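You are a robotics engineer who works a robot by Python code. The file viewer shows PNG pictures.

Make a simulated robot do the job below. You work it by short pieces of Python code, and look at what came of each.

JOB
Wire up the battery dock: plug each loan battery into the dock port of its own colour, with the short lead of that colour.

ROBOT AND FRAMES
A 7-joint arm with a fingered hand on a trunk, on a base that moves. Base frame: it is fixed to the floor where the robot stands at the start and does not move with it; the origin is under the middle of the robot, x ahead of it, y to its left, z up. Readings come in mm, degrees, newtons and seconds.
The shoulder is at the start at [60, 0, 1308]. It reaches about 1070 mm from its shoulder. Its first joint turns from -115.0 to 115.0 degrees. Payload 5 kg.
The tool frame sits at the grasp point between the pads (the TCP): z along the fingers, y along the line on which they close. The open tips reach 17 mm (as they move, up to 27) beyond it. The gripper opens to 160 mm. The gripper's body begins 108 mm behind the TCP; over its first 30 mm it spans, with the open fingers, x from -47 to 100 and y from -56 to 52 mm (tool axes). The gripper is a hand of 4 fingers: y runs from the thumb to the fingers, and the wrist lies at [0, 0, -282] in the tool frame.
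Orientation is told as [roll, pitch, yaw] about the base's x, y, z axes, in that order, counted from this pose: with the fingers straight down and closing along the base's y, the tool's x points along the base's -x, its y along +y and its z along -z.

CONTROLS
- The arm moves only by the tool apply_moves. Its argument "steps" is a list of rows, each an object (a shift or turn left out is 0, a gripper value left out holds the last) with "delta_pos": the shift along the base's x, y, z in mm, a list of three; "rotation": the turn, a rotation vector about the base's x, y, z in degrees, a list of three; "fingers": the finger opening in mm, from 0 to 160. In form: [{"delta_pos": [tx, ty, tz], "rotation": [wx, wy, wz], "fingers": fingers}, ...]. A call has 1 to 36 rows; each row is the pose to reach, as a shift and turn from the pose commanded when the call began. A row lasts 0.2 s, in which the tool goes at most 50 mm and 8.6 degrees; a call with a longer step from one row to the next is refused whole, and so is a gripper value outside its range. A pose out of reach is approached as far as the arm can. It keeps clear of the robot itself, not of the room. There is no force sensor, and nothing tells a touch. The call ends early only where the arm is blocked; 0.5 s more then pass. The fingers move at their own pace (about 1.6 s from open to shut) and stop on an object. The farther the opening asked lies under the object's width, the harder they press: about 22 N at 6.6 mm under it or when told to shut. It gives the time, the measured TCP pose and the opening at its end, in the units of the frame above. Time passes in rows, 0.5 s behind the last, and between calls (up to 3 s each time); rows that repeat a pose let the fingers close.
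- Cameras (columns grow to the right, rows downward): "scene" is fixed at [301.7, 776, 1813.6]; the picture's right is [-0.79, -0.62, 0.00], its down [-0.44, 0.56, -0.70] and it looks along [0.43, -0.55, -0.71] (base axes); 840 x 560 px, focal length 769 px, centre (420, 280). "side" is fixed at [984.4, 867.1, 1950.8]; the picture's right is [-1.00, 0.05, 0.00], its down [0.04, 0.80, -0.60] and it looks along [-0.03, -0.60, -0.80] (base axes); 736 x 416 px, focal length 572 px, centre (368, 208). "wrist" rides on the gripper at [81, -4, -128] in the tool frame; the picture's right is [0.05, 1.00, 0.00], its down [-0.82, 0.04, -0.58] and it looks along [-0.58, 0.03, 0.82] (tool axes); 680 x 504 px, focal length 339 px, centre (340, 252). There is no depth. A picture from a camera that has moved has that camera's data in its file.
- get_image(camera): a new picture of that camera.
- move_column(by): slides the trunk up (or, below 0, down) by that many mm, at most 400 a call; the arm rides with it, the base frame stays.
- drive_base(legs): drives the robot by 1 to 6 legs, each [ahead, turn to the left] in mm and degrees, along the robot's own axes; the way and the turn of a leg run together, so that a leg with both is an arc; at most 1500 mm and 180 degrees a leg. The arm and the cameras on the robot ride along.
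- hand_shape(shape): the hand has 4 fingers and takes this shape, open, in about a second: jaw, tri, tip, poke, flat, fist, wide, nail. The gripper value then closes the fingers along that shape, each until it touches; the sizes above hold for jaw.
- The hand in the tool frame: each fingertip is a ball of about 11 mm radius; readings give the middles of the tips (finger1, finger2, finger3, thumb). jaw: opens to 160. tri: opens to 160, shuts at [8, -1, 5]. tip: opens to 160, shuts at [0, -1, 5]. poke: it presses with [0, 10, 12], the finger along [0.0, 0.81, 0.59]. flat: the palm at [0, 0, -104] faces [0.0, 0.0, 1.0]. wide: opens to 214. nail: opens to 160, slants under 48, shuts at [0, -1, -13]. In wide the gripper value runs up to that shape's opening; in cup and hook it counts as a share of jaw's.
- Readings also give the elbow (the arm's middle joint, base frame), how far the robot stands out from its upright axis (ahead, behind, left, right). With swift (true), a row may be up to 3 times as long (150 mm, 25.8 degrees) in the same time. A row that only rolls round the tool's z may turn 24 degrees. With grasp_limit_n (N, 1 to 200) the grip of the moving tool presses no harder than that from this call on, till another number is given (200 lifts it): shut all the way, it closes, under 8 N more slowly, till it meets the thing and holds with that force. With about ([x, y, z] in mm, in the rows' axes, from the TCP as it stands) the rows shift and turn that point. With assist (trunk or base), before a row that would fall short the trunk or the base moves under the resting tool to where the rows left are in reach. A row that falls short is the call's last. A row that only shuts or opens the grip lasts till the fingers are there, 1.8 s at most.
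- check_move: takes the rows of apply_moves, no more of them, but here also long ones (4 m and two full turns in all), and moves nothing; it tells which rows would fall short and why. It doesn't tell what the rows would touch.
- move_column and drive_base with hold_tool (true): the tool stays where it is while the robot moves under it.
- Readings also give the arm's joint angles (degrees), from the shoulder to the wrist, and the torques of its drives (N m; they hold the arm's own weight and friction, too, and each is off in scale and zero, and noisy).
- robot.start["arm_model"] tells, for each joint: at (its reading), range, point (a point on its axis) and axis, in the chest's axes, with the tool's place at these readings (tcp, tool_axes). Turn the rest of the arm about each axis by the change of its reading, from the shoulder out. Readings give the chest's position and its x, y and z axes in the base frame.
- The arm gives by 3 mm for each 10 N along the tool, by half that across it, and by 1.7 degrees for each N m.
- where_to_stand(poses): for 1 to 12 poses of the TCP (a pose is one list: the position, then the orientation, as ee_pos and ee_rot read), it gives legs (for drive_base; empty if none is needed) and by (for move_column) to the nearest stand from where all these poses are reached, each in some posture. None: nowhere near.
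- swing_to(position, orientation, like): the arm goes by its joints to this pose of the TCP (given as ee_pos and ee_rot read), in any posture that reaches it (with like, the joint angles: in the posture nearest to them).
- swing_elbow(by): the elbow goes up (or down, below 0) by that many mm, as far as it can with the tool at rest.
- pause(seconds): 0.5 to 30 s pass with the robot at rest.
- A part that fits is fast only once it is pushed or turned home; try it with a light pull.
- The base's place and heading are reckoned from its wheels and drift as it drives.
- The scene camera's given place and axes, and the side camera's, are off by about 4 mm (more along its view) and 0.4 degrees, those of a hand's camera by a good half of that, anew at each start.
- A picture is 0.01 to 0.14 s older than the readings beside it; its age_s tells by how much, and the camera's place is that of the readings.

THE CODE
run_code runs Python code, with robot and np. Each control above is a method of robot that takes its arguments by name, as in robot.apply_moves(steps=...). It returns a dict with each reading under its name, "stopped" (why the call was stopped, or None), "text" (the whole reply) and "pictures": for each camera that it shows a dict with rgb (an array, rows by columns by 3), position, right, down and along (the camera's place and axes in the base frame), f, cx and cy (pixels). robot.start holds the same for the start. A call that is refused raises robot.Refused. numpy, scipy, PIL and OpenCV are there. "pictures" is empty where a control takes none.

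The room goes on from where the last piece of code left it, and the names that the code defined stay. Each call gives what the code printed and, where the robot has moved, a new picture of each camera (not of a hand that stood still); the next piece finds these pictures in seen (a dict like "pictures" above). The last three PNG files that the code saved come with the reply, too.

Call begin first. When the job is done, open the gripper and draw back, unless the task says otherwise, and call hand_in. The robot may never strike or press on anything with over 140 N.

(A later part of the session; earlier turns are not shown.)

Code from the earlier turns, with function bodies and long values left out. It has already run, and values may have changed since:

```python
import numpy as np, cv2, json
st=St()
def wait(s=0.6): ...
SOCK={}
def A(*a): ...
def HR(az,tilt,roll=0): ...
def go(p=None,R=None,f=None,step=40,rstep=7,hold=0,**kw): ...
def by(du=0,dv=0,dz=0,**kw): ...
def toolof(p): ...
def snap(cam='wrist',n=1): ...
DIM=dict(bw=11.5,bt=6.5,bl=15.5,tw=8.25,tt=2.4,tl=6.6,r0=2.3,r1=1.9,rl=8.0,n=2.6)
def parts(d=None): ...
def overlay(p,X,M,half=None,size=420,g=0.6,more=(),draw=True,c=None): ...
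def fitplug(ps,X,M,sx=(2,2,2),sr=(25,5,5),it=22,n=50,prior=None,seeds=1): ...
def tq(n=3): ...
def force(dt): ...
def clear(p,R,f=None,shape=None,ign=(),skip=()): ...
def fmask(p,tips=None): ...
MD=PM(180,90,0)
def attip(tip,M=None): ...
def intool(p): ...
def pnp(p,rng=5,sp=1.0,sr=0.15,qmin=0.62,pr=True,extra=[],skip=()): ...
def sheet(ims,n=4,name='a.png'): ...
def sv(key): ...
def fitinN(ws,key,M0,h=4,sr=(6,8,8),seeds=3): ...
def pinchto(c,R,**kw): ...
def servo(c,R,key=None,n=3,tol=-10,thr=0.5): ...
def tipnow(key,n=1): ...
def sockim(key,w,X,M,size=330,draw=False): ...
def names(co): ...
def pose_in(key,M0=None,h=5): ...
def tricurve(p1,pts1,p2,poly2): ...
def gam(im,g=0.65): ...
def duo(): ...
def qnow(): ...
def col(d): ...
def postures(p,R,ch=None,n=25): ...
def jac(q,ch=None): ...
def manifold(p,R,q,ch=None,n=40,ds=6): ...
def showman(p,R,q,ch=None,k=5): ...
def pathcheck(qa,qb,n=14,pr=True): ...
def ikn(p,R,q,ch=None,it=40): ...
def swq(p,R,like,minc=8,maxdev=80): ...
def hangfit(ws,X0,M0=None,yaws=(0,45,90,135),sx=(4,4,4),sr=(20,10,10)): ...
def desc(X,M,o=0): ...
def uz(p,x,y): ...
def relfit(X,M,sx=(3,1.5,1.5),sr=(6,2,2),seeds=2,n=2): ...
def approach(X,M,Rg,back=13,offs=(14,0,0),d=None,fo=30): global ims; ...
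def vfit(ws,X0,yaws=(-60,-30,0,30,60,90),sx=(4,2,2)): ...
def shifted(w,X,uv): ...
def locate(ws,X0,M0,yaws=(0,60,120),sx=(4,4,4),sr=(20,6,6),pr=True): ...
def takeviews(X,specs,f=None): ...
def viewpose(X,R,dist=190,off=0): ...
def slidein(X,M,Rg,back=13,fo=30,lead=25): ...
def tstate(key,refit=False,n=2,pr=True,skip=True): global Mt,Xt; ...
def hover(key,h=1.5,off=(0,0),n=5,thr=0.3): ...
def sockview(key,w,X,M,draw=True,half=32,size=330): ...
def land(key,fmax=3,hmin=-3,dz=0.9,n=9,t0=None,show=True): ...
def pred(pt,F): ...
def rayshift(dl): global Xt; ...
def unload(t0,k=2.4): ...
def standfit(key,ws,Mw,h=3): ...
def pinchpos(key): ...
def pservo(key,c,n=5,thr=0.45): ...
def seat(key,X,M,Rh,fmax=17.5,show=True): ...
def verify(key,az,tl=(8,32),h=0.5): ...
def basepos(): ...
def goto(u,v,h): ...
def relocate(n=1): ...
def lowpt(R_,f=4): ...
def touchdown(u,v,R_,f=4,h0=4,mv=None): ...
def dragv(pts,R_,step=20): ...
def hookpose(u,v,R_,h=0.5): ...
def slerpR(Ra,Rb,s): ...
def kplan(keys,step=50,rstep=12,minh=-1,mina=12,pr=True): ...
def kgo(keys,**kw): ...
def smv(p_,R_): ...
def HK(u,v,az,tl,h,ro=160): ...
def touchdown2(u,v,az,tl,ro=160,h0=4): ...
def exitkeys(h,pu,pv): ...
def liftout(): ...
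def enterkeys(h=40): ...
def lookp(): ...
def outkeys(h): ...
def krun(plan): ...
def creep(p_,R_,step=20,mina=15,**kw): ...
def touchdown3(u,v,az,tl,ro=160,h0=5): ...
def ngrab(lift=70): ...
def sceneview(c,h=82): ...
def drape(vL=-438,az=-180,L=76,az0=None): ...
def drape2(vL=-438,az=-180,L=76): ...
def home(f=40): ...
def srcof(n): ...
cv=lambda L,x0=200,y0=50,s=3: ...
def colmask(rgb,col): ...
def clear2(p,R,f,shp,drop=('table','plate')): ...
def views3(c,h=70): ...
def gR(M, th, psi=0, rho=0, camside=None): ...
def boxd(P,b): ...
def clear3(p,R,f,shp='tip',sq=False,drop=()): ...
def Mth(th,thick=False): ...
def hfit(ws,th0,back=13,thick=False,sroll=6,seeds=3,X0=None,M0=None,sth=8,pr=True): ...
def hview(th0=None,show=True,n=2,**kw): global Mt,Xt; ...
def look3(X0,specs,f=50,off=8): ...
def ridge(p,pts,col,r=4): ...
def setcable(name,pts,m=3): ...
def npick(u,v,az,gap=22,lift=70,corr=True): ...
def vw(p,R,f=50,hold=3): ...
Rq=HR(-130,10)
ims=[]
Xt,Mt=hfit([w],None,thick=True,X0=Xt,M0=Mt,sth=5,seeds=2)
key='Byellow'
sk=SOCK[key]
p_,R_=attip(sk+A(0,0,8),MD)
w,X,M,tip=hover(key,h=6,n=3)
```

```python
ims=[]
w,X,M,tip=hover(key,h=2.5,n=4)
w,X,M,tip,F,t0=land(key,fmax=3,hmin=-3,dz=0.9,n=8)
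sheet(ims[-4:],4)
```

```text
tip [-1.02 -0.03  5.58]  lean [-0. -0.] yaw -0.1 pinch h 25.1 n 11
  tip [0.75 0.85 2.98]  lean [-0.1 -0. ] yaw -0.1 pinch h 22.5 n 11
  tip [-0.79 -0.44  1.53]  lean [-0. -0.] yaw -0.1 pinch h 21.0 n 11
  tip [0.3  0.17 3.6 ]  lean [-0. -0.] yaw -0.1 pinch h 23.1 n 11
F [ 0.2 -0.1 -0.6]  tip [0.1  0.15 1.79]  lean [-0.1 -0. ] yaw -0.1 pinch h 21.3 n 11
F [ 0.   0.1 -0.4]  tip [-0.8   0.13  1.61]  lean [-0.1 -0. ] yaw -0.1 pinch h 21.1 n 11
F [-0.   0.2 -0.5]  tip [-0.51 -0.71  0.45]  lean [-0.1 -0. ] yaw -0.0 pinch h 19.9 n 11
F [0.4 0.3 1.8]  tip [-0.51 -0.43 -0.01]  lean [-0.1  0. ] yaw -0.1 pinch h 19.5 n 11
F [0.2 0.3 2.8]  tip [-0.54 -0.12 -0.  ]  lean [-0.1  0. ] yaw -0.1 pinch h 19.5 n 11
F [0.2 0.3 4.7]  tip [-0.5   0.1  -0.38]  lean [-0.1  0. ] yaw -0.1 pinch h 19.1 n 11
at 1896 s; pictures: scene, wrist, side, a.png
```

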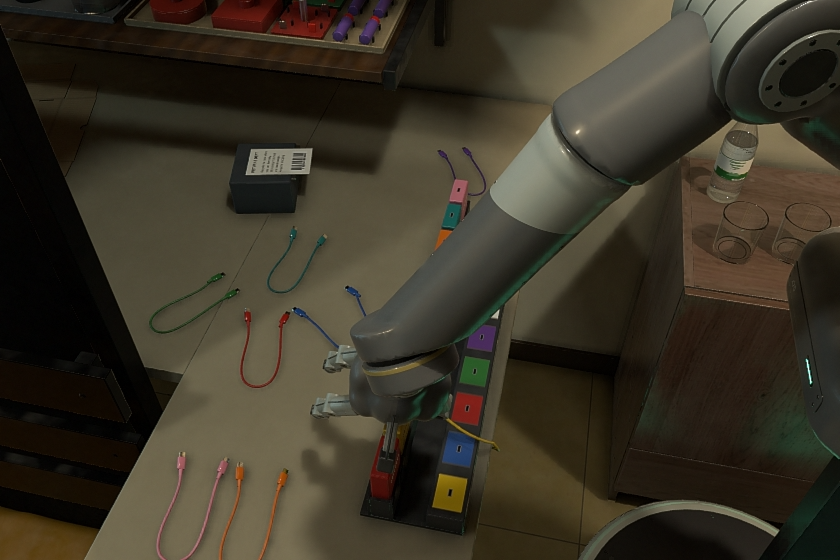

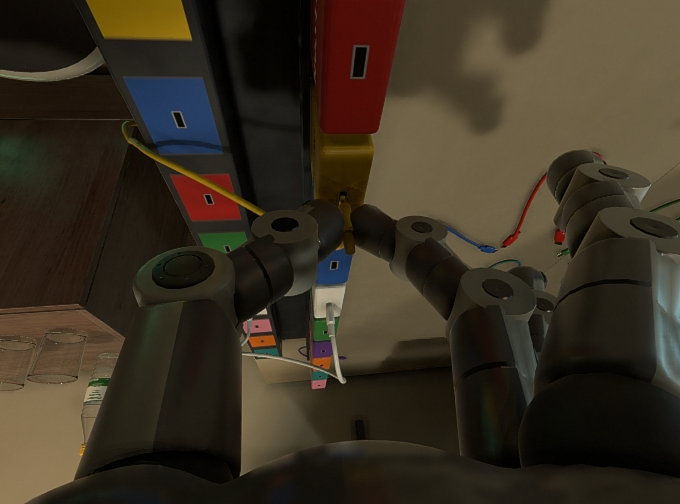

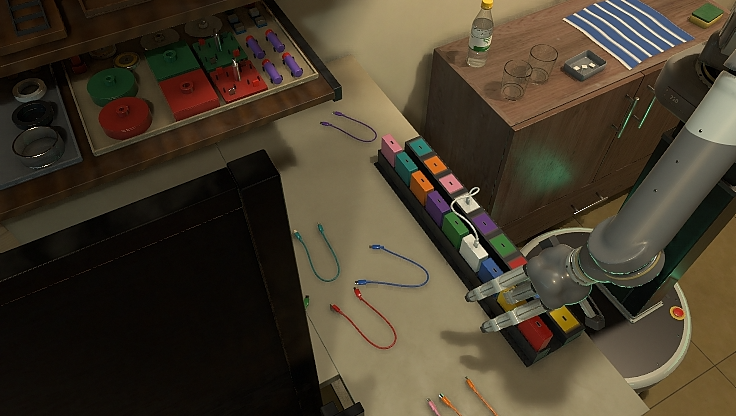

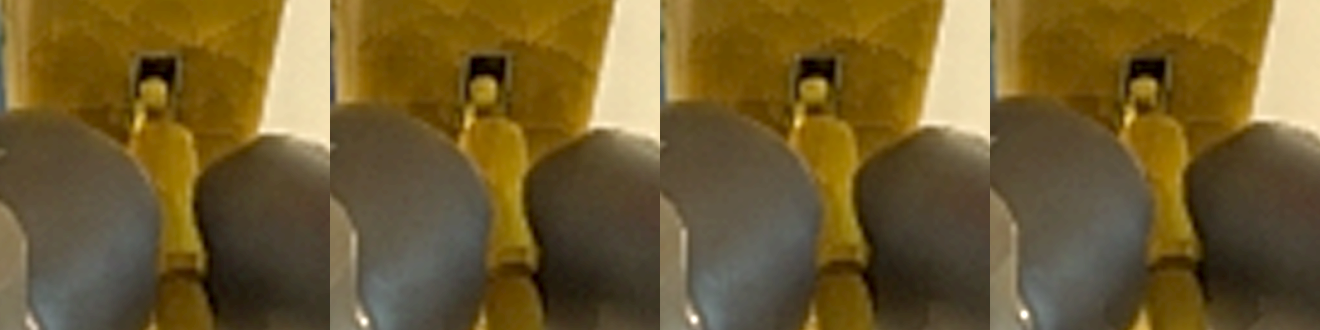

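```python
ims=[]
w=pnp(snap('wrist',4),skip=(key,),pr=False); fmask(w); tp,tR=toolof(w); X=tp+tR@Xt; M=tR@Mt
ims+=[sockview(key,w,X,M,True,half=28,size=560),sockview(key,w,X,M,False,half=28,size=560)]
Xa,Ma=hfit([w],None,thick=True,X0=Xt,M0=Mt,sth=5,seeds=2)
ims.append(sockview(key,w,tp+tR@Xa,tR@Ma,True,half=28,size=560)); print(tp+tR@(Xa+7.3*Ma[:,0])-sk)
sheet(ims,3)
```

```text
hfit 0.407 th 24.0 side -8.5 roll -0.7 pinch in plug [-12.6  -0.5  -0.4] tip [ 7.4 -2.3 22.9]
  hfit 0.407 th 24.2 side -8.6 roll -0.9 pinch in plug [-12.4  -0.4  -0.5] tip [ 7.5 -2.4 22.7]
[-0.72  0.34 -0.06]
at 1896 s; pictures: a.png
```

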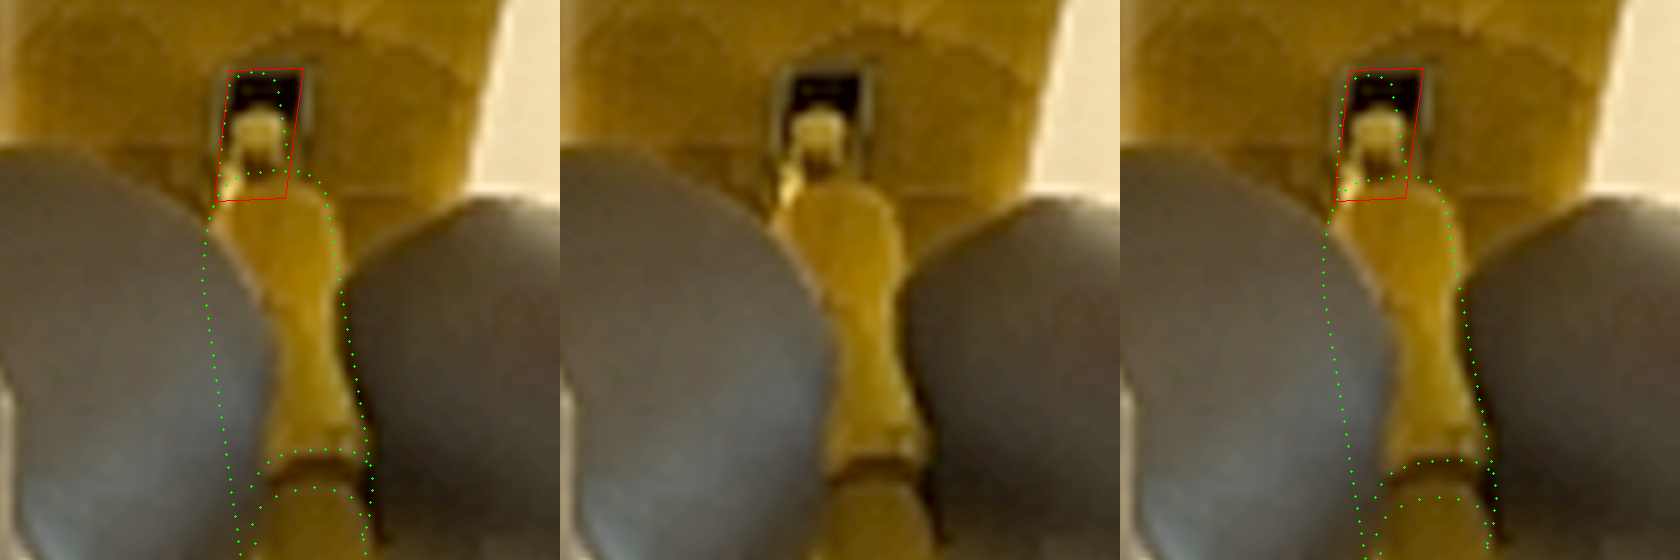

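```python
ims=[]
def nud(du,dv,dz,show=True):
    by(du,dv,dz,tol=-10,hold=2); F=force(tq(3)-t0); print('cmd',du,dv,dz,'F',np.round(F,1),end='')
    w,X,M,tip=tstate(key)
    if show: ims.append(sockview(key,w,X,M,False))
    return F,tip
for i in range(4):
    F,tip=nud(0.6,0,0)
    if F[2]<2.5 or tip[2]<-1.0: break
sheet(ims,4)
```

```text
cmd 0.6 0 0 F [-0.7  0.5  5.3]  tip [ 0.09 -0.01 -0.42]  lean [-0.1  0. ] yaw -0.1 pinch h 19.1 n 11
cmd 0.6 0 0 F [-0.7  0.6  5.3]  tip [ 0.09 -0.03 -0.42]  lean [-0.1  0. ] yaw -0.1 pinch h 19.1 n 11
cmd 0.6 0 0 F [-0.9  0.6  5.4]  tip [ 0.58 -0.15 -0.33]  lean [-0.1  0. ] yaw -0.1 pinch h 19.1 n 11
cmd 0.6 0 0 F [-1.   0.4  5.7]  tip [ 1.24  0.08 -0.42]  lean [-0.   0.1] yaw -0.1 pinch h 19.1 n 11
at 1903 s; pictures: scene, wrist, side, a.png
```

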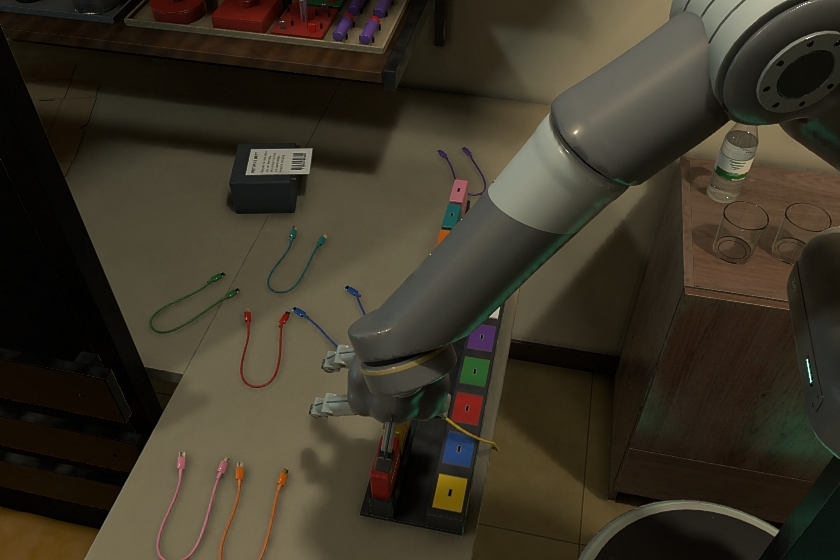

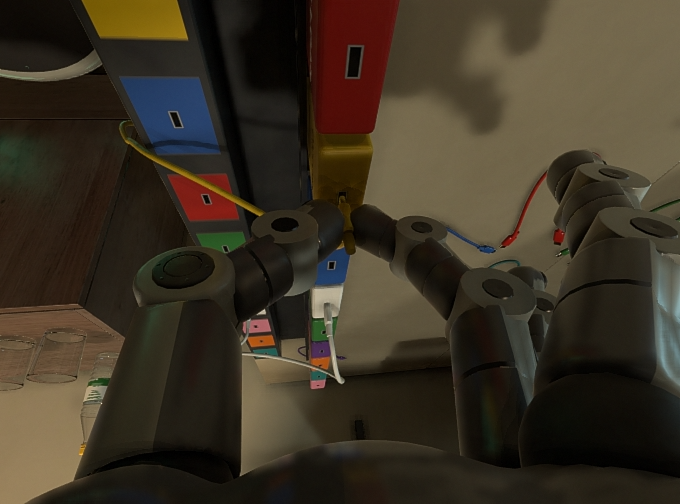

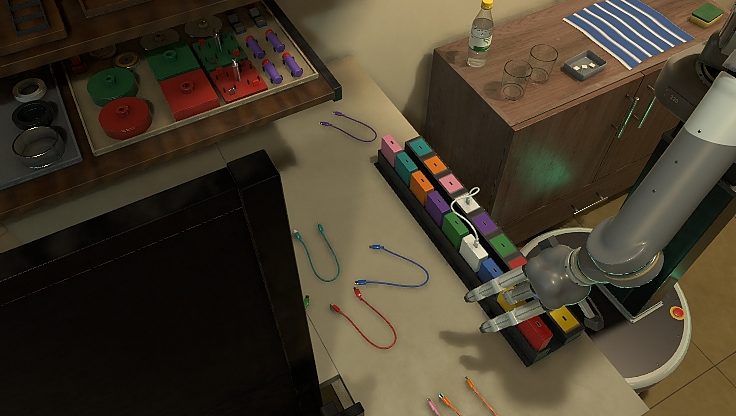

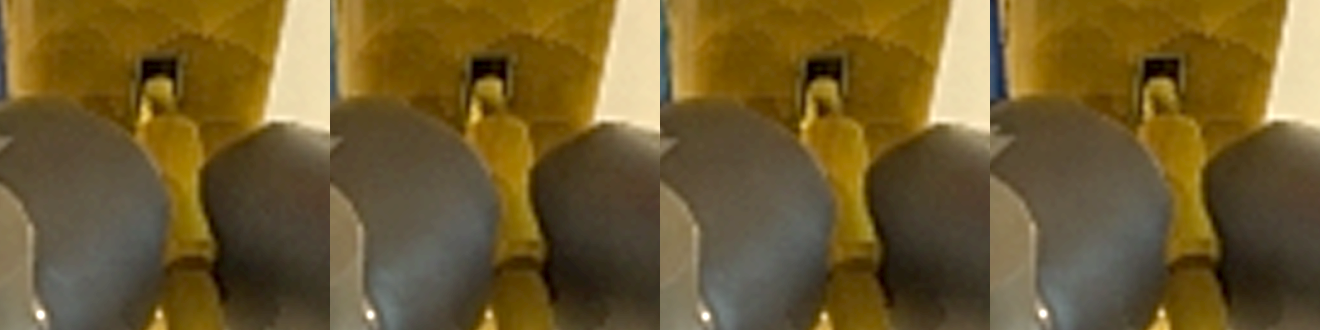

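```python
ims=[]
nud(-1.6,0,0,False)
for i in range(5):
    F,tip=nud(0,0,-1.0)
    if F[2]>13 or tip[2]<-4: break
sheet(ims,5)
```

```text
cmd -1.6 0 0 F [-0.5  0.7  5.3]  tip [-0.01 -0.01 -0.45]  lean [-0.1  0. ] yaw -0.1 pinch h 19.0 n 11
cmd 0 0 -1.0 F [-1.5  0.8  9.8]  tip [ 0.24  0.1  -0.64]  lean [-0.2  0. ] yaw -0.1 pinch h 18.8 n 11
cmd 0 0 -1.0 F [-0.9  0.9  9.7]  tip [ 0.02  0.15 -0.71]  lean [-0.2  0. ] yaw -0.1 pinch h 18.8 n 11
cmd 0 0 -1.0 F [-0.9  1.1 12.2]  tip [-0.08  0.05 -1.1 ]  lean [-0.2  0.1] yaw -0.0 pinch h 18.4 n 11
cmd 0 0 -1.0 F [-1.1  1.6 13.8]  tip [-0.11  0.52 -1.61]  lean [-0.2  0.1] yaw -0.0 pinch h 17.9 n 10
at 1913 s; pictures: scene, wrist, side, a.png
```

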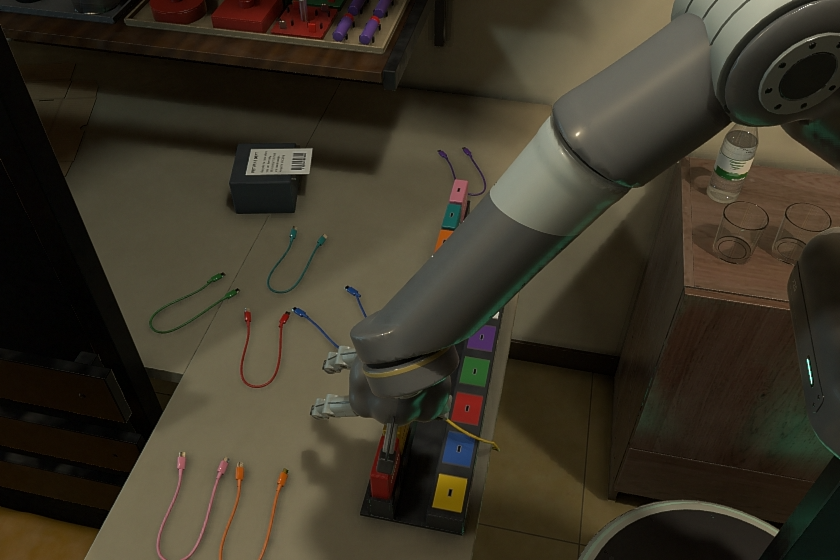

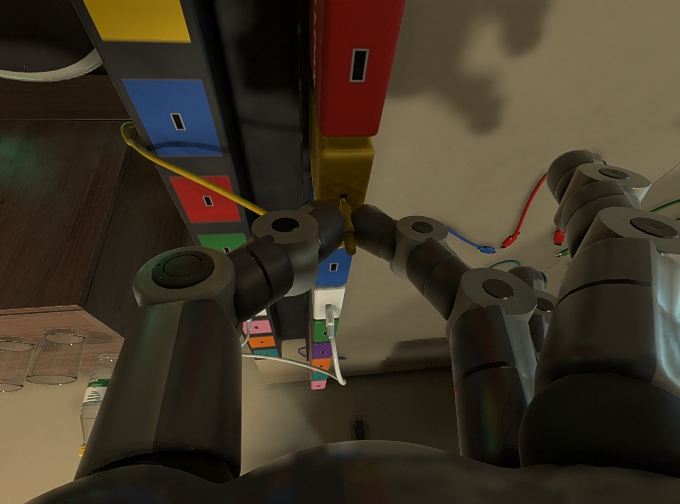

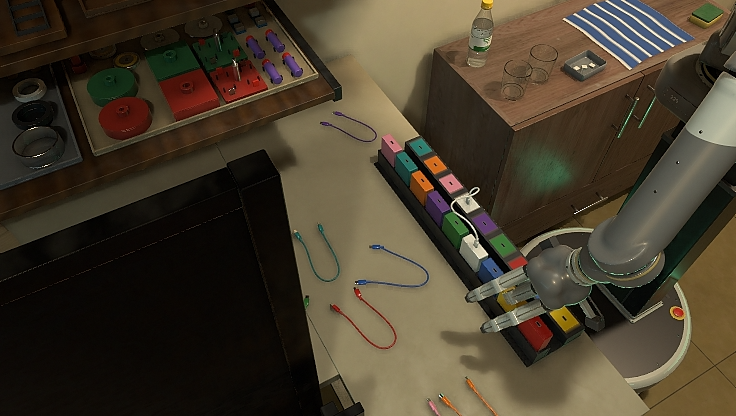

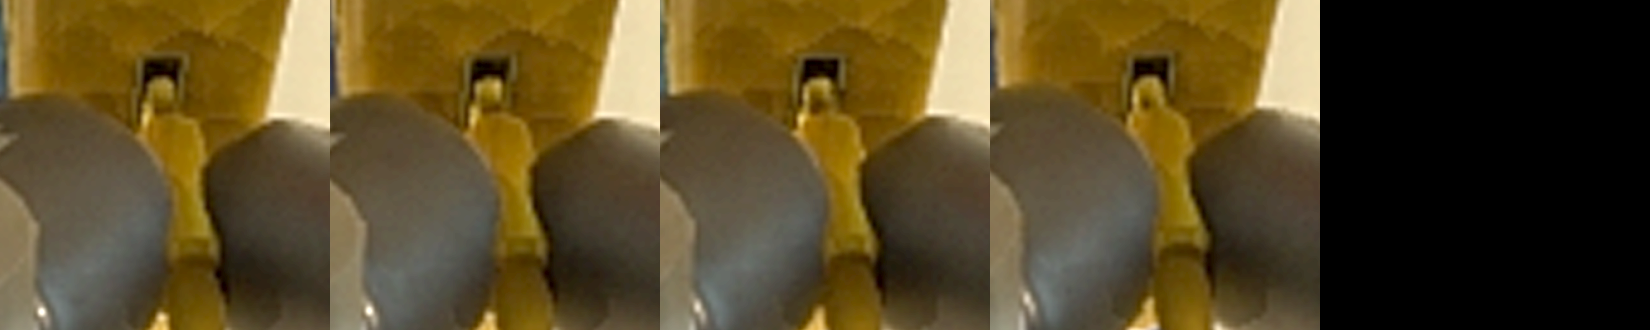

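```python
ims=[]
unload(t0); by(0,0,3,tol=-10,hold=2)
w=pnp(snap('wrist',4),skip=(key,),pr=False); fmask(w); Xt,Mt=hfit([w],None,thick=True,X0=Xt,M0=Mt,sth=5,seeds=2)
tp,tR=toolof(w); ims.append(sockview(key,w,tp+tR@Xt,tR@Mt,True))
w,X,M,tip=hover(key,h=2.0,off=(0,1.3),n=4,thr=0.35)
w,X,M,tip,F,t0=land(key,fmax=3,hmin=-3,dz=0.9,n=8)
sheet(ims[:1]+ims[-4:],5)
```

```text
unloaded F [-0.   0.4  1.1]
  hfit 0.431 th 19.5 side -7.8 roll -1.2 pinch in plug [-12.4  -0.1  -0.6] tip [ 6.4 -2.3 23.2]
  hfit 0.431 th 19.5 side -7.7 roll -1.2 pinch in plug [-12.4  -0.1  -0.6] tip [ 6.4 -2.3 23.2]
  tip [ 0.65 -1.02  2.67]  lean [0.  3.2] yaw 0.2 pinch h 21.7 n 11
  tip [-0.36  1.4   2.08]  lean [0.  3.3] yaw 0.2 pinch h 21.1 n 11
  tip [-0.04  0.83  1.88]  lean [0.  3.3] yaw 0.2 pinch h 20.9 n 11
  tip [0.07 1.92 3.1 ]  lean [0.1 3.3] yaw 0.3 pinch h 22.1 n 11
F [ 0.  -0.5  0.1]  tip [-0.2   0.62  0.76]  lean [0.1 3.3] yaw 0.2 pinch h 19.8 n 11
F [-0.1 -0.5  1.6]  tip [-0.27  0.74  0.16]  lean [0.1 3.3] yaw 0.2 pinch h 19.2 n 10
F [-0.4 -0.2  3. ]  tip [-0.15  0.81 -0.47]  lean [0.1 3.3] yaw 0.2 pinch h 18.6 n 10
F [-0.6 -0.3  3. ]  tip [-0.14  0.81 -0.49]  lean [0.1 3.3] yaw 0.2 pinch h 18.5 n 10
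at 1933 s; pictures: scene, wrist, side, a.png
```

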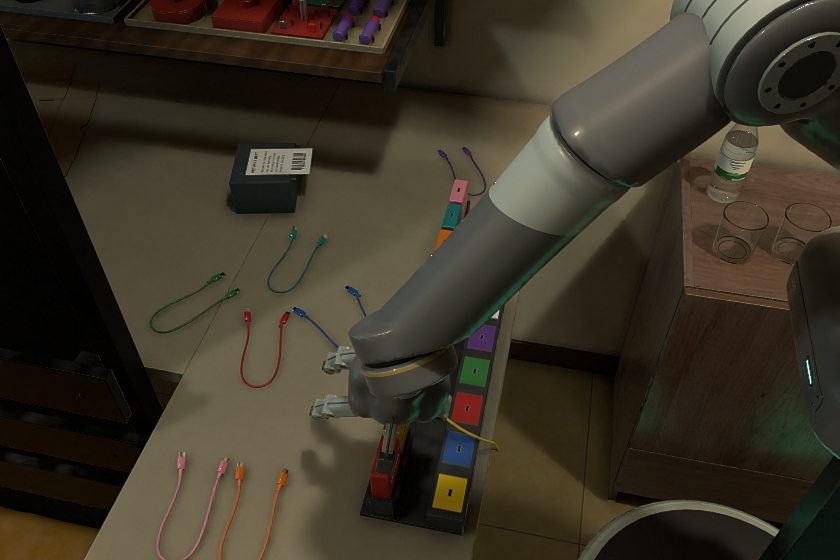

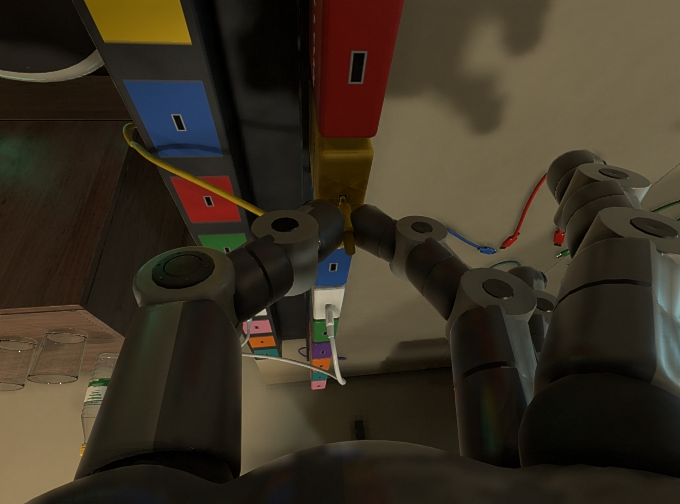

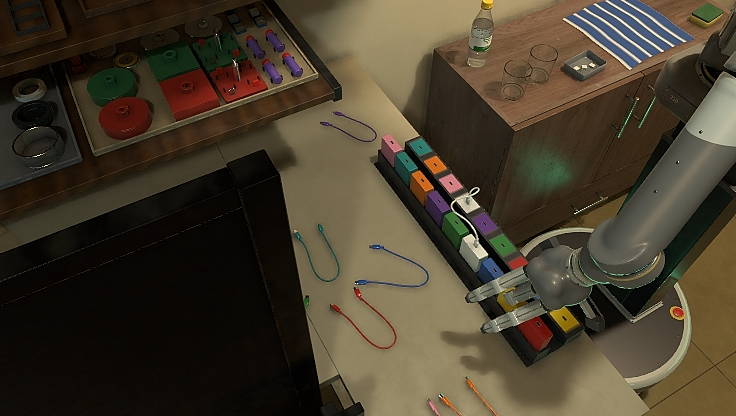

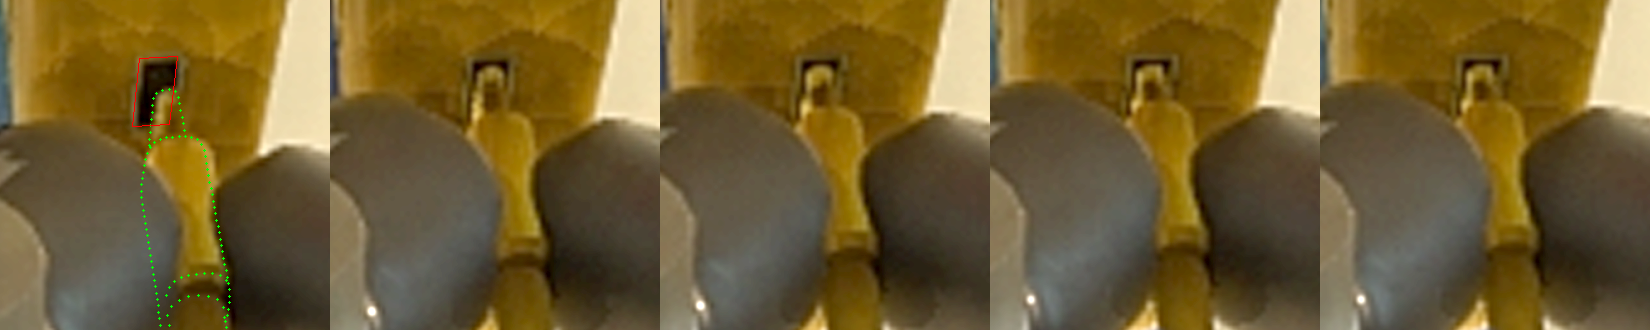

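```python
ims=[]
for i in range(6):
    F,tip=nud(0,-0.15,-1.1)
    if F[2]>13 or tip[2]<-4.5: break
sheet(ims,6)
```

```text
cmd 0 -0.15 -1.1 F [-0.5  0.5  6.5]  tip [-0.09  0.83 -1.14]  lean [-0.   3.3] yaw 0.3 pinch h 17.9 n 11
cmd 0 -0.15 -1.1 F [-0.7  0.6  7.7]  tip [-0.06  0.94 -1.3 ]  lean [-0.   3.3] yaw 0.3 pinch h 17.7 n 10
cmd 0 -0.15 -1.1 F [-0.8  0.7  9.9]  tip [-0.06  1.19 -1.55]  lean [-0.1  3.3] yaw 0.3 pinch h 17.5 n 10
cmd 0 -0.15 -1.1 F [-0.9  0.2  9.6]  tip [-0.05  1.05 -3.1 ]  lean [-0.1  3.3] yaw 0.3 pinch h 15.9 n 11
cmd 0 -0.15 -1.1 F [-0.8  0.4 10.3]  tip [-0.03  1.01 -3.34]  lean [-0.1  3.3] yaw 0.3 pinch h 15.7 n 12
cmd 0 -0.15 -1.1 F [-0.9  0.2 11.6]  tip [-0.04  0.94 -3.91]  lean [-0.1  3.3] yaw 0.3 pinch h 15.1 n 12
at 1943 s; pictures: scene, wrist, side, a.png
```

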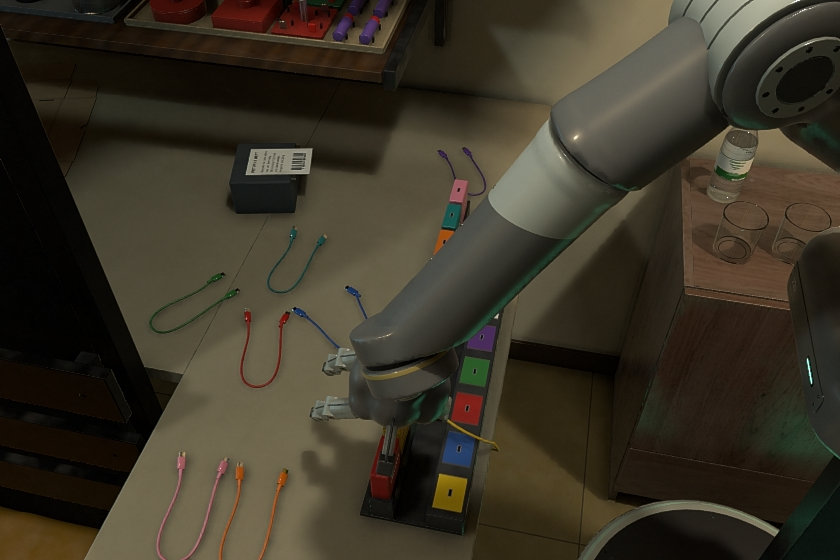

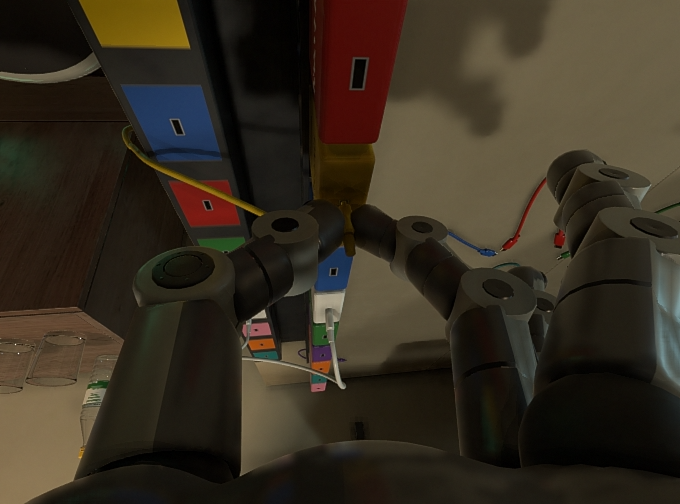

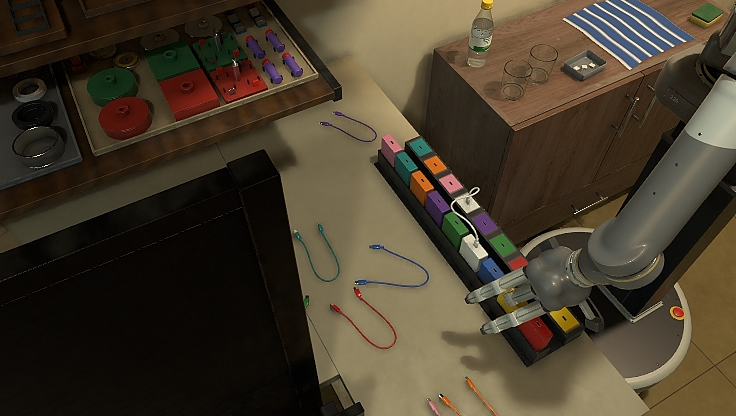

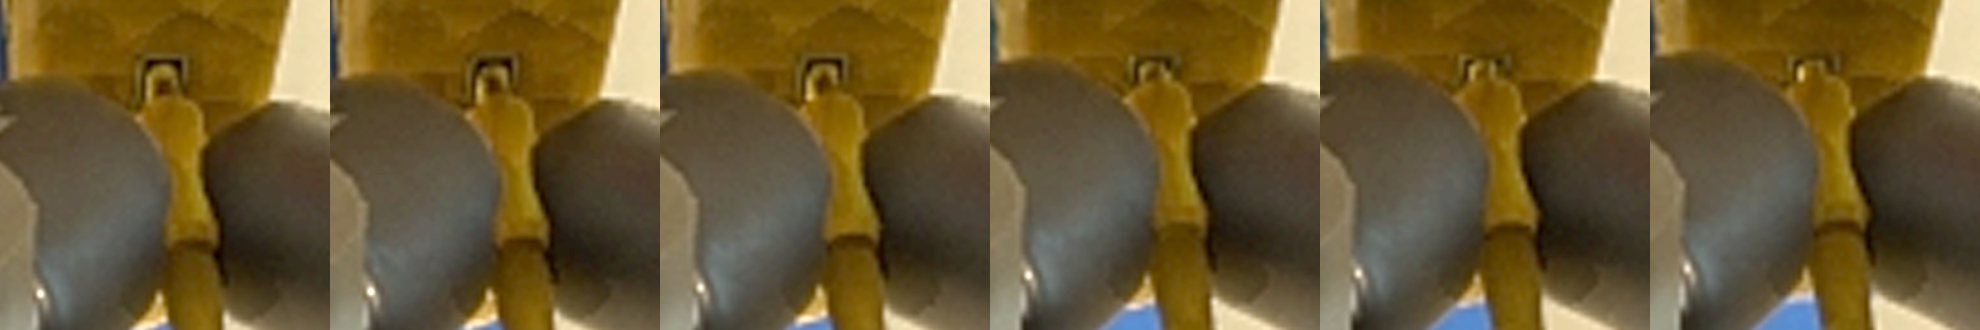

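```python
ims=[]
for i in range(6):
    F,tip=nud(0,0,-1.1)
    if F[2]>17.5 or tip[2]<-7.6: break
sheet(ims,6)
```

```text
cmd 0 0 -1.1 F [-1.1  0.  14.9]  tip [ 0.15  0.89 -4.38]  lean [-0.2  3.3] yaw 0.3 pinch h 14.7 n 12
cmd 0 0 -1.1 F [-0.9  0.2 14.5]  tip [ 0.15  0.89 -4.38]  lean [-0.2  3.3] yaw 0.3 pinch h 14.7 n 11
cmd 0 0 -1.1 F [-1.5  0.1 17.9]  tip [ 0.27  0.88 -4.48]  lean [-0.3  3.3] yaw 0.3 pinch h 14.6 n 11
at 1948 s; pictures: scene, wrist, side, a.png
```

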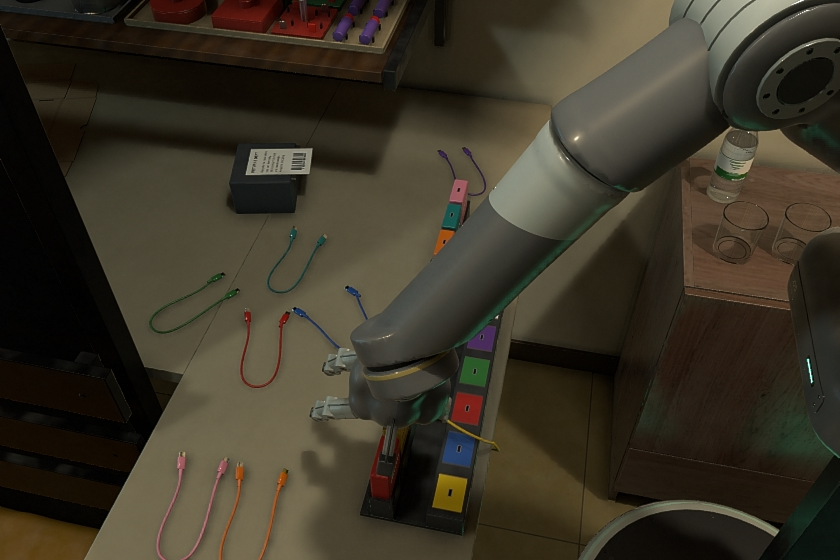

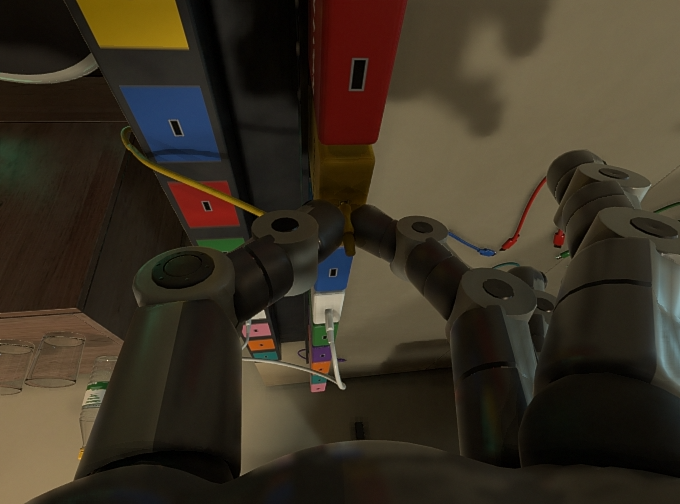

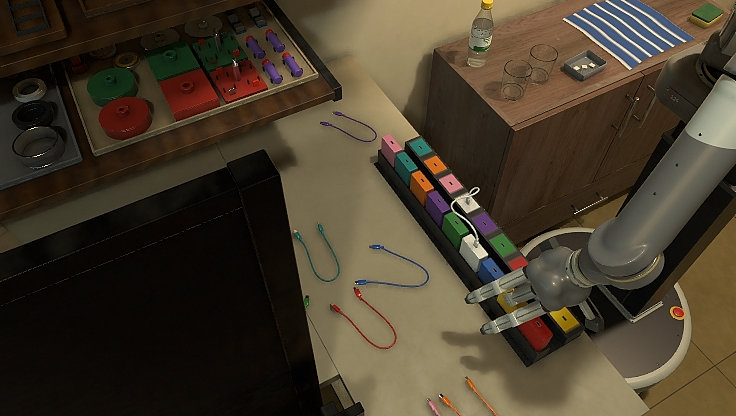

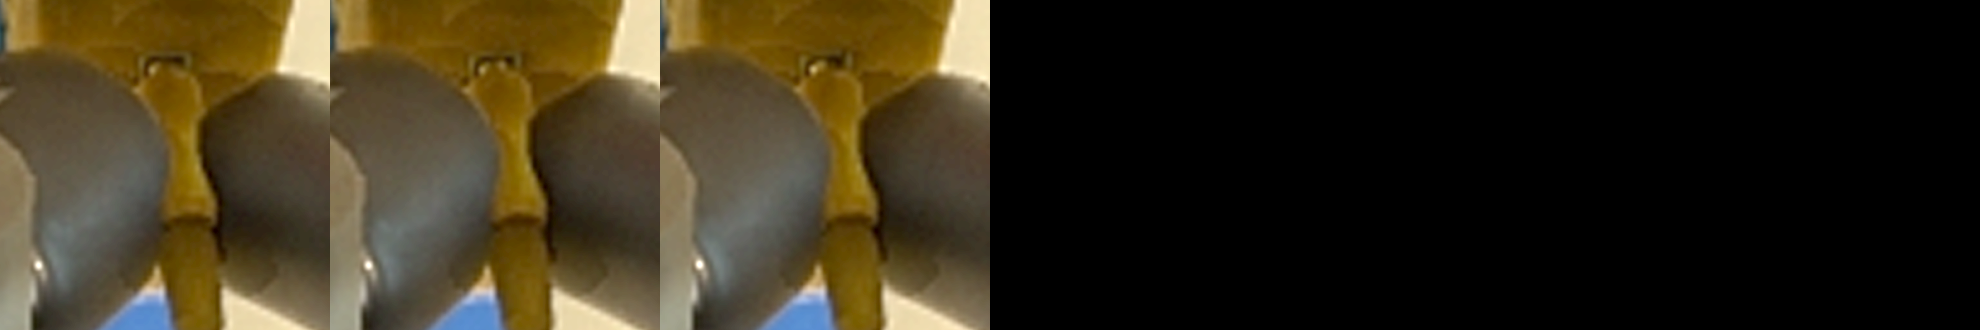

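```python
ims=[]
unload(t0); w,pc0=pinchpos(key); print(pc0)
go(f=14,hold=3,tol=-10); w=pnp(snap('wrist',3),skip=(key,),pr=False); ims.append(sockview(key,w,X,M,False,half=40))
def push2(key,c,fmax=18,hstop=15.8,n=9,show=True):
    global t0
    pservo(key,c,n=4,thr=0.5); t0=tq(3)
    go(f=0,hold=4,tol=-10,grasp_limit_n=6); go(f=0,hold=3,tol=-10,grasp_limit_n=200)
    w,pc=pinchpos(key); print('shut',np.round(pc,1),st.r['finger_gap'])
    if show: ims.append(sockview(key,w,SOCK[key],MD,False,half=40))
    for i in range(n):
        lat=np.clip((np.array(c[:2])*0.5-pc[:2])*0.4,-0.4,0.4)
        by(lat[0],lat[1],-1.8 if i<2 else -1.3,tol=-10,hold=3); F=force(tq(3)-t0)
        w,pc=pinchpos(key); print(' F',np.round(F,1),'pinch',np.round(pc,1),st.r['finger_gap'])
        if show and i%2: ims.append(sockview(key,w,SOCK[key],MD,False,half=40))
        if F[2]>fmax or np.hypot(*(pc[:2]-c[:2]))>3.5 or pc[2]<hstop: break
    wait(1); unload(t0); go(f=18,hold=3,tol=-10)
    w=pnp(snap('wrist',3),skip=(key,),pr=False)
    if show: ims.append(sockview(key,w,SOCK[key],MD,False,half=40))
push2(key,A(pc0[0],pc0[1]*0.5,19.3),hstop=15.0)
sheet(ims,6)
```

```text
unloaded F [-0.3  0.6  1.3]
[-0.59  1.18 15.21]
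pinch [-0.77  0.57 20.04]
shut [-0.9  0.5 19.8] 0.2
 F [-0.3 -0.5  2.5] pinch [-0.7  0.5 19.2] 0.2
 F [-0.5 -0.5  5. ] pinch [-0.8  0.8 19.2] 0.2
 F [-1.5 -0.6  8.9] pinch [-0.3  1.  18.6] 0.2
 F [-1.2 -0.3  8.9] pinch [-0.4  0.6 18.4] 0.2
 F [-2.8 -0.2 11.6] pinch [-0.2  0.3 17.4] 0.2
 F [-2.9 -0.3 13.8] pinch [-0.4  0.3 16.6] 0.2
 F [-2.  -0.  14.3] pinch [-0.6  0.1 16.3] 0.2
 F [-3.6 -0.4 17.4] pinch [-0.5  0.3 16. ] 0.2
 F [-3.9 -0.6 19.6] pinch [-0.6  0.1 15.6] 0.2
unloaded F [-2.4  0.4  1.4]
at 1985 s; pictures: scene, wrist, side, a.png
```

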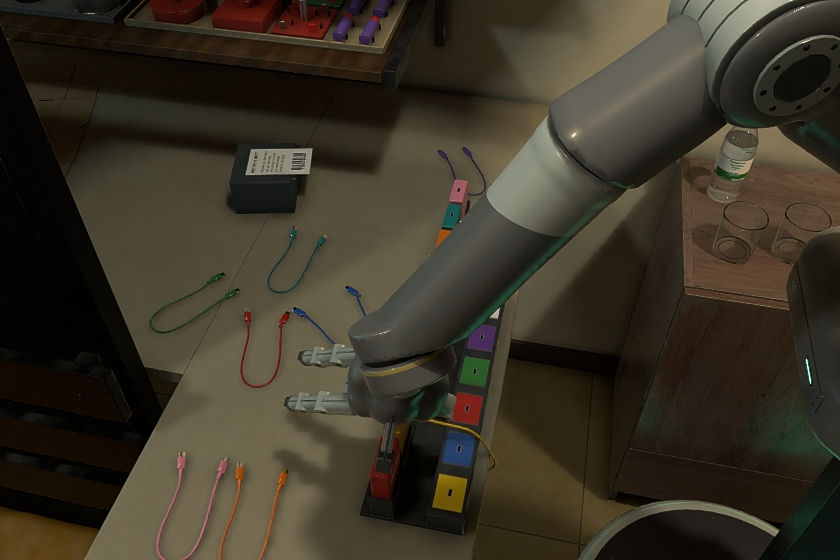

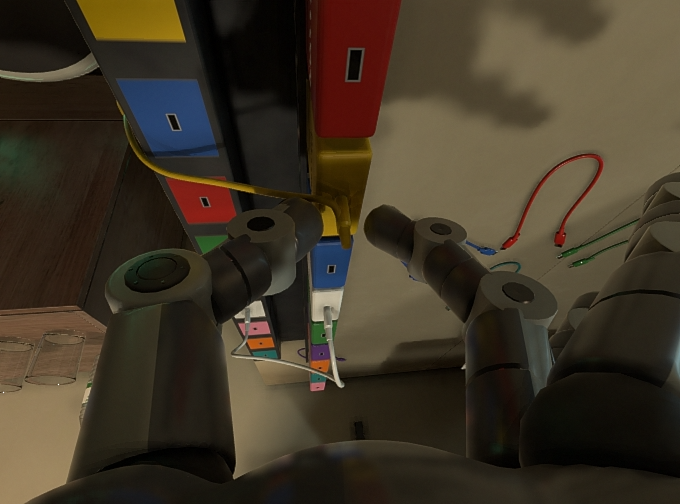

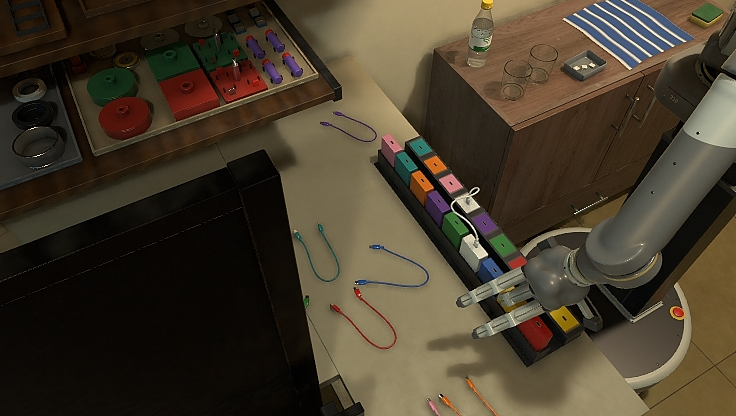

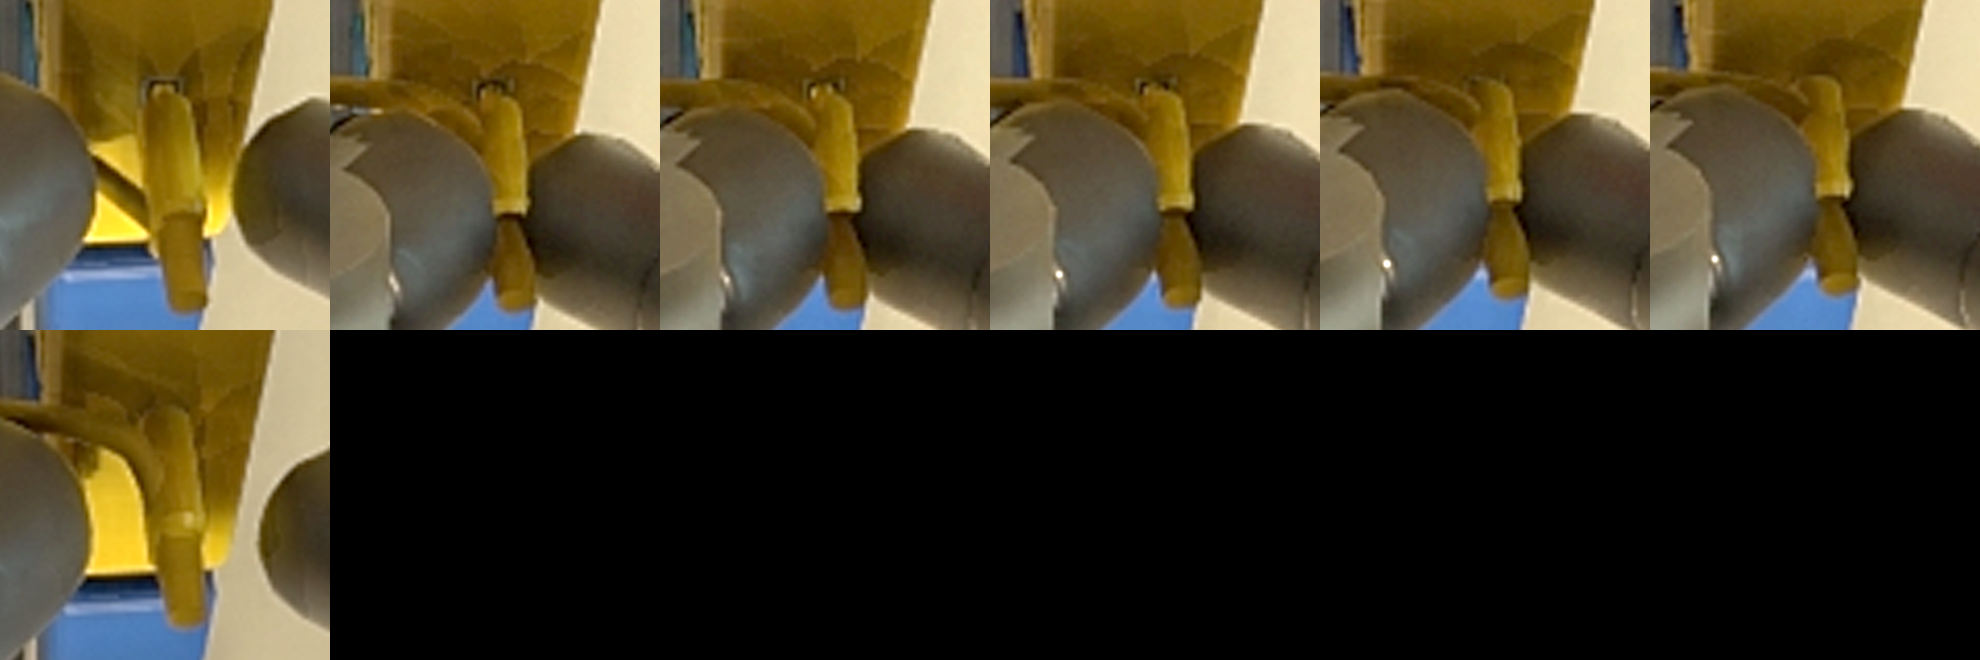

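```python
ims=[]
w1=pnp(snap('wrist',2),skip=(key,),pr=False)
by(0,4,45,f=30,step=15,tol=-5)
def flush(key,az,w1=None,tl=32,h=0.5):
    sk=SOCK[key]; dh=A(np.cos(np.radians(az)),np.sin(np.radians(az)),0)
    pinchto(sk-30*dh+A(0,0,62),HR(az,15),f=40,tol=-2); pinchto(sk-26*dh+A(0,0,36),HR(az,tl),tol=-2,hold=2); w2=pnp(snap('wrist',3),skip=(key,),pr=False)
    ws=[w2] if w1 is None else [w1,w2]
    X,M=standfit(key,ws,MD,h=h)
    ims.extend([overlay(w2,X,M,size=400,half=30),overlay(w2,sk,MD,size=400,half=30,draw=False)])
    return X,M
X,M=flush(key,-180,w1); sheet(ims,2); print(qnow())
```

```text
stand 0.49 X [ 0.1 -0.3  0.8] lean [1.5 1.3] yaw 2.9
[-12.2, 69.1, -10.8, 53.3, -22.2, 109.6, 56.7]
at 1990 s; pictures: scene, wrist, side, a.png
```

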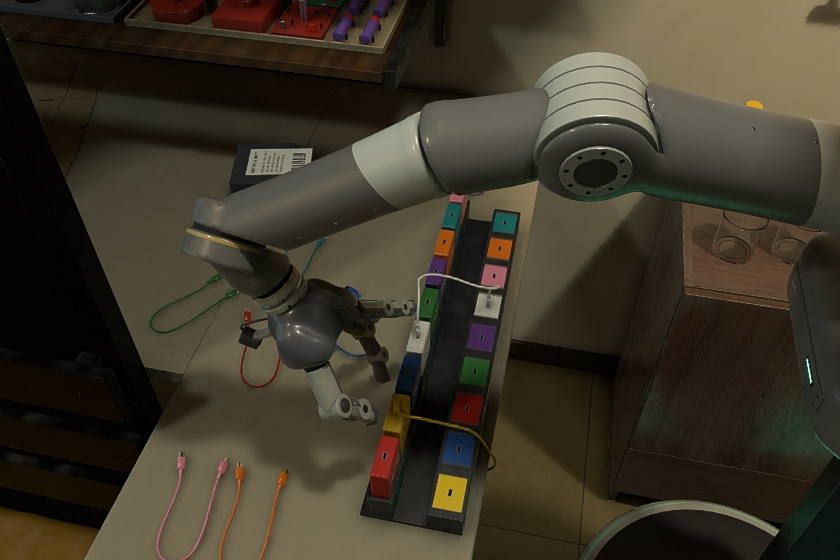

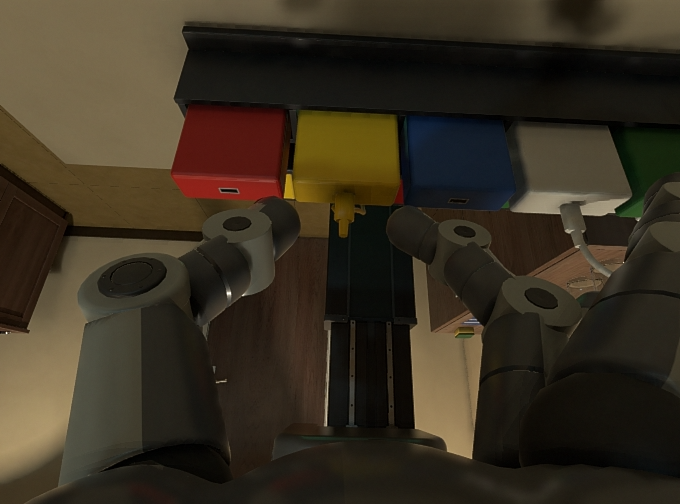

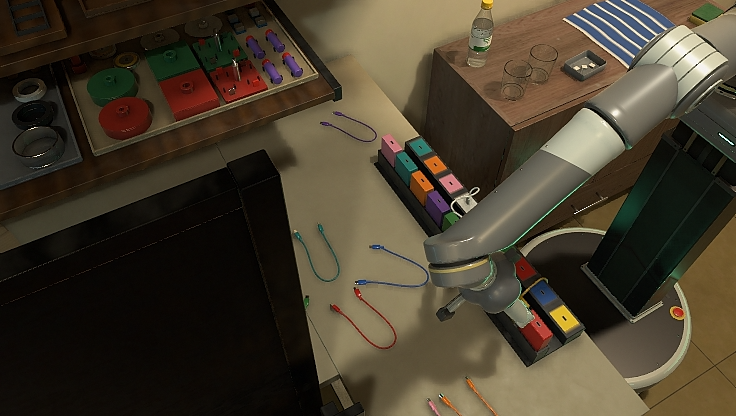

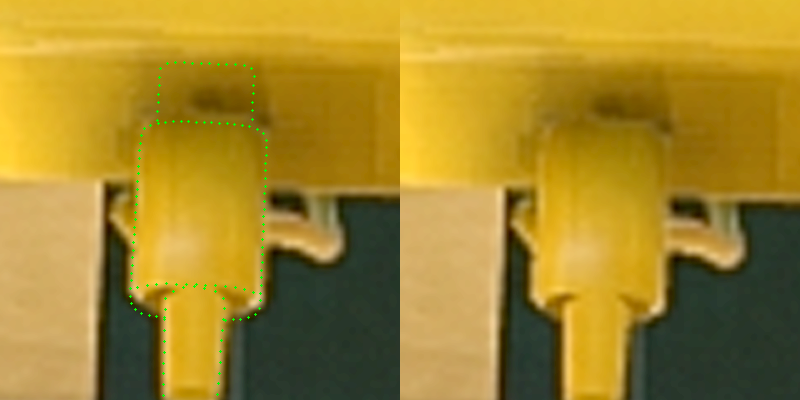

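```python
ims=[]
pinchto(sk+A(30,0,24),HR(-180,42),tol=-2,hold=3); w3=pnp(snap('wrist',4),skip=(key,)); w3['mask']=None
def hscan(w,key,hs=np.arange(-1.5,3.1,0.5)):
    out=[]
    for h in hs:
        r=fitplug([w],SOCK[key]+A(0,0,h),MD,sx=(.15,.3,.01),sr=(1,1,1),seeds=1,it=8)[0]; out.append((h,round(r[0],3)))
    return out
def hfit1(w,key):
    sk=SOCK[key]
    pr=lambda X,M: 0.05*((X-sk)[0]**2+0.2*(X-sk)[1]**2)/0.25+0.002*(np.degrees(np.arccos(min(1,-M[2,0])))/2)**2
    r=sorted(fitplug([w],sk+A(0,0,0.5),MD,sx=(.2,.4,1),sr=(2,1.5,1.5),seeds=2,prior=pr,it=20),key=lambda r:-r[0])
    print(key,[(round(s,3),np.round(X-sk,2)) for s,X,M in r]); return r[0][1],r[0][2]
for k in ('Byellow','Bwhite'):
    X,M=hfit1(w3,k); ims+=[overlay(w3,X,M,size=400,half=26),overlay(w3,X,M,size=400,half=26,draw=False)]
sheet(ims,4)
```

```text
pnp [ 0.35  0.1  -1.04 -0.02 -0.07 -0.02] n 1 good 1 med 0.01
Byellow [(np.float64(0.544), array([-0.01,  0.42,  1.67])), (np.float64(0.539), array([0.01, 0.41, 1.72]))]
Bwhite [(np.float64(0.225), array([0.05, 0.04, 0.3 ])), (np.float64(0.218), array([ 0.05, -0.46,  1.18]))]
at 1992 s; pictures: scene, wrist, side, a.png
```

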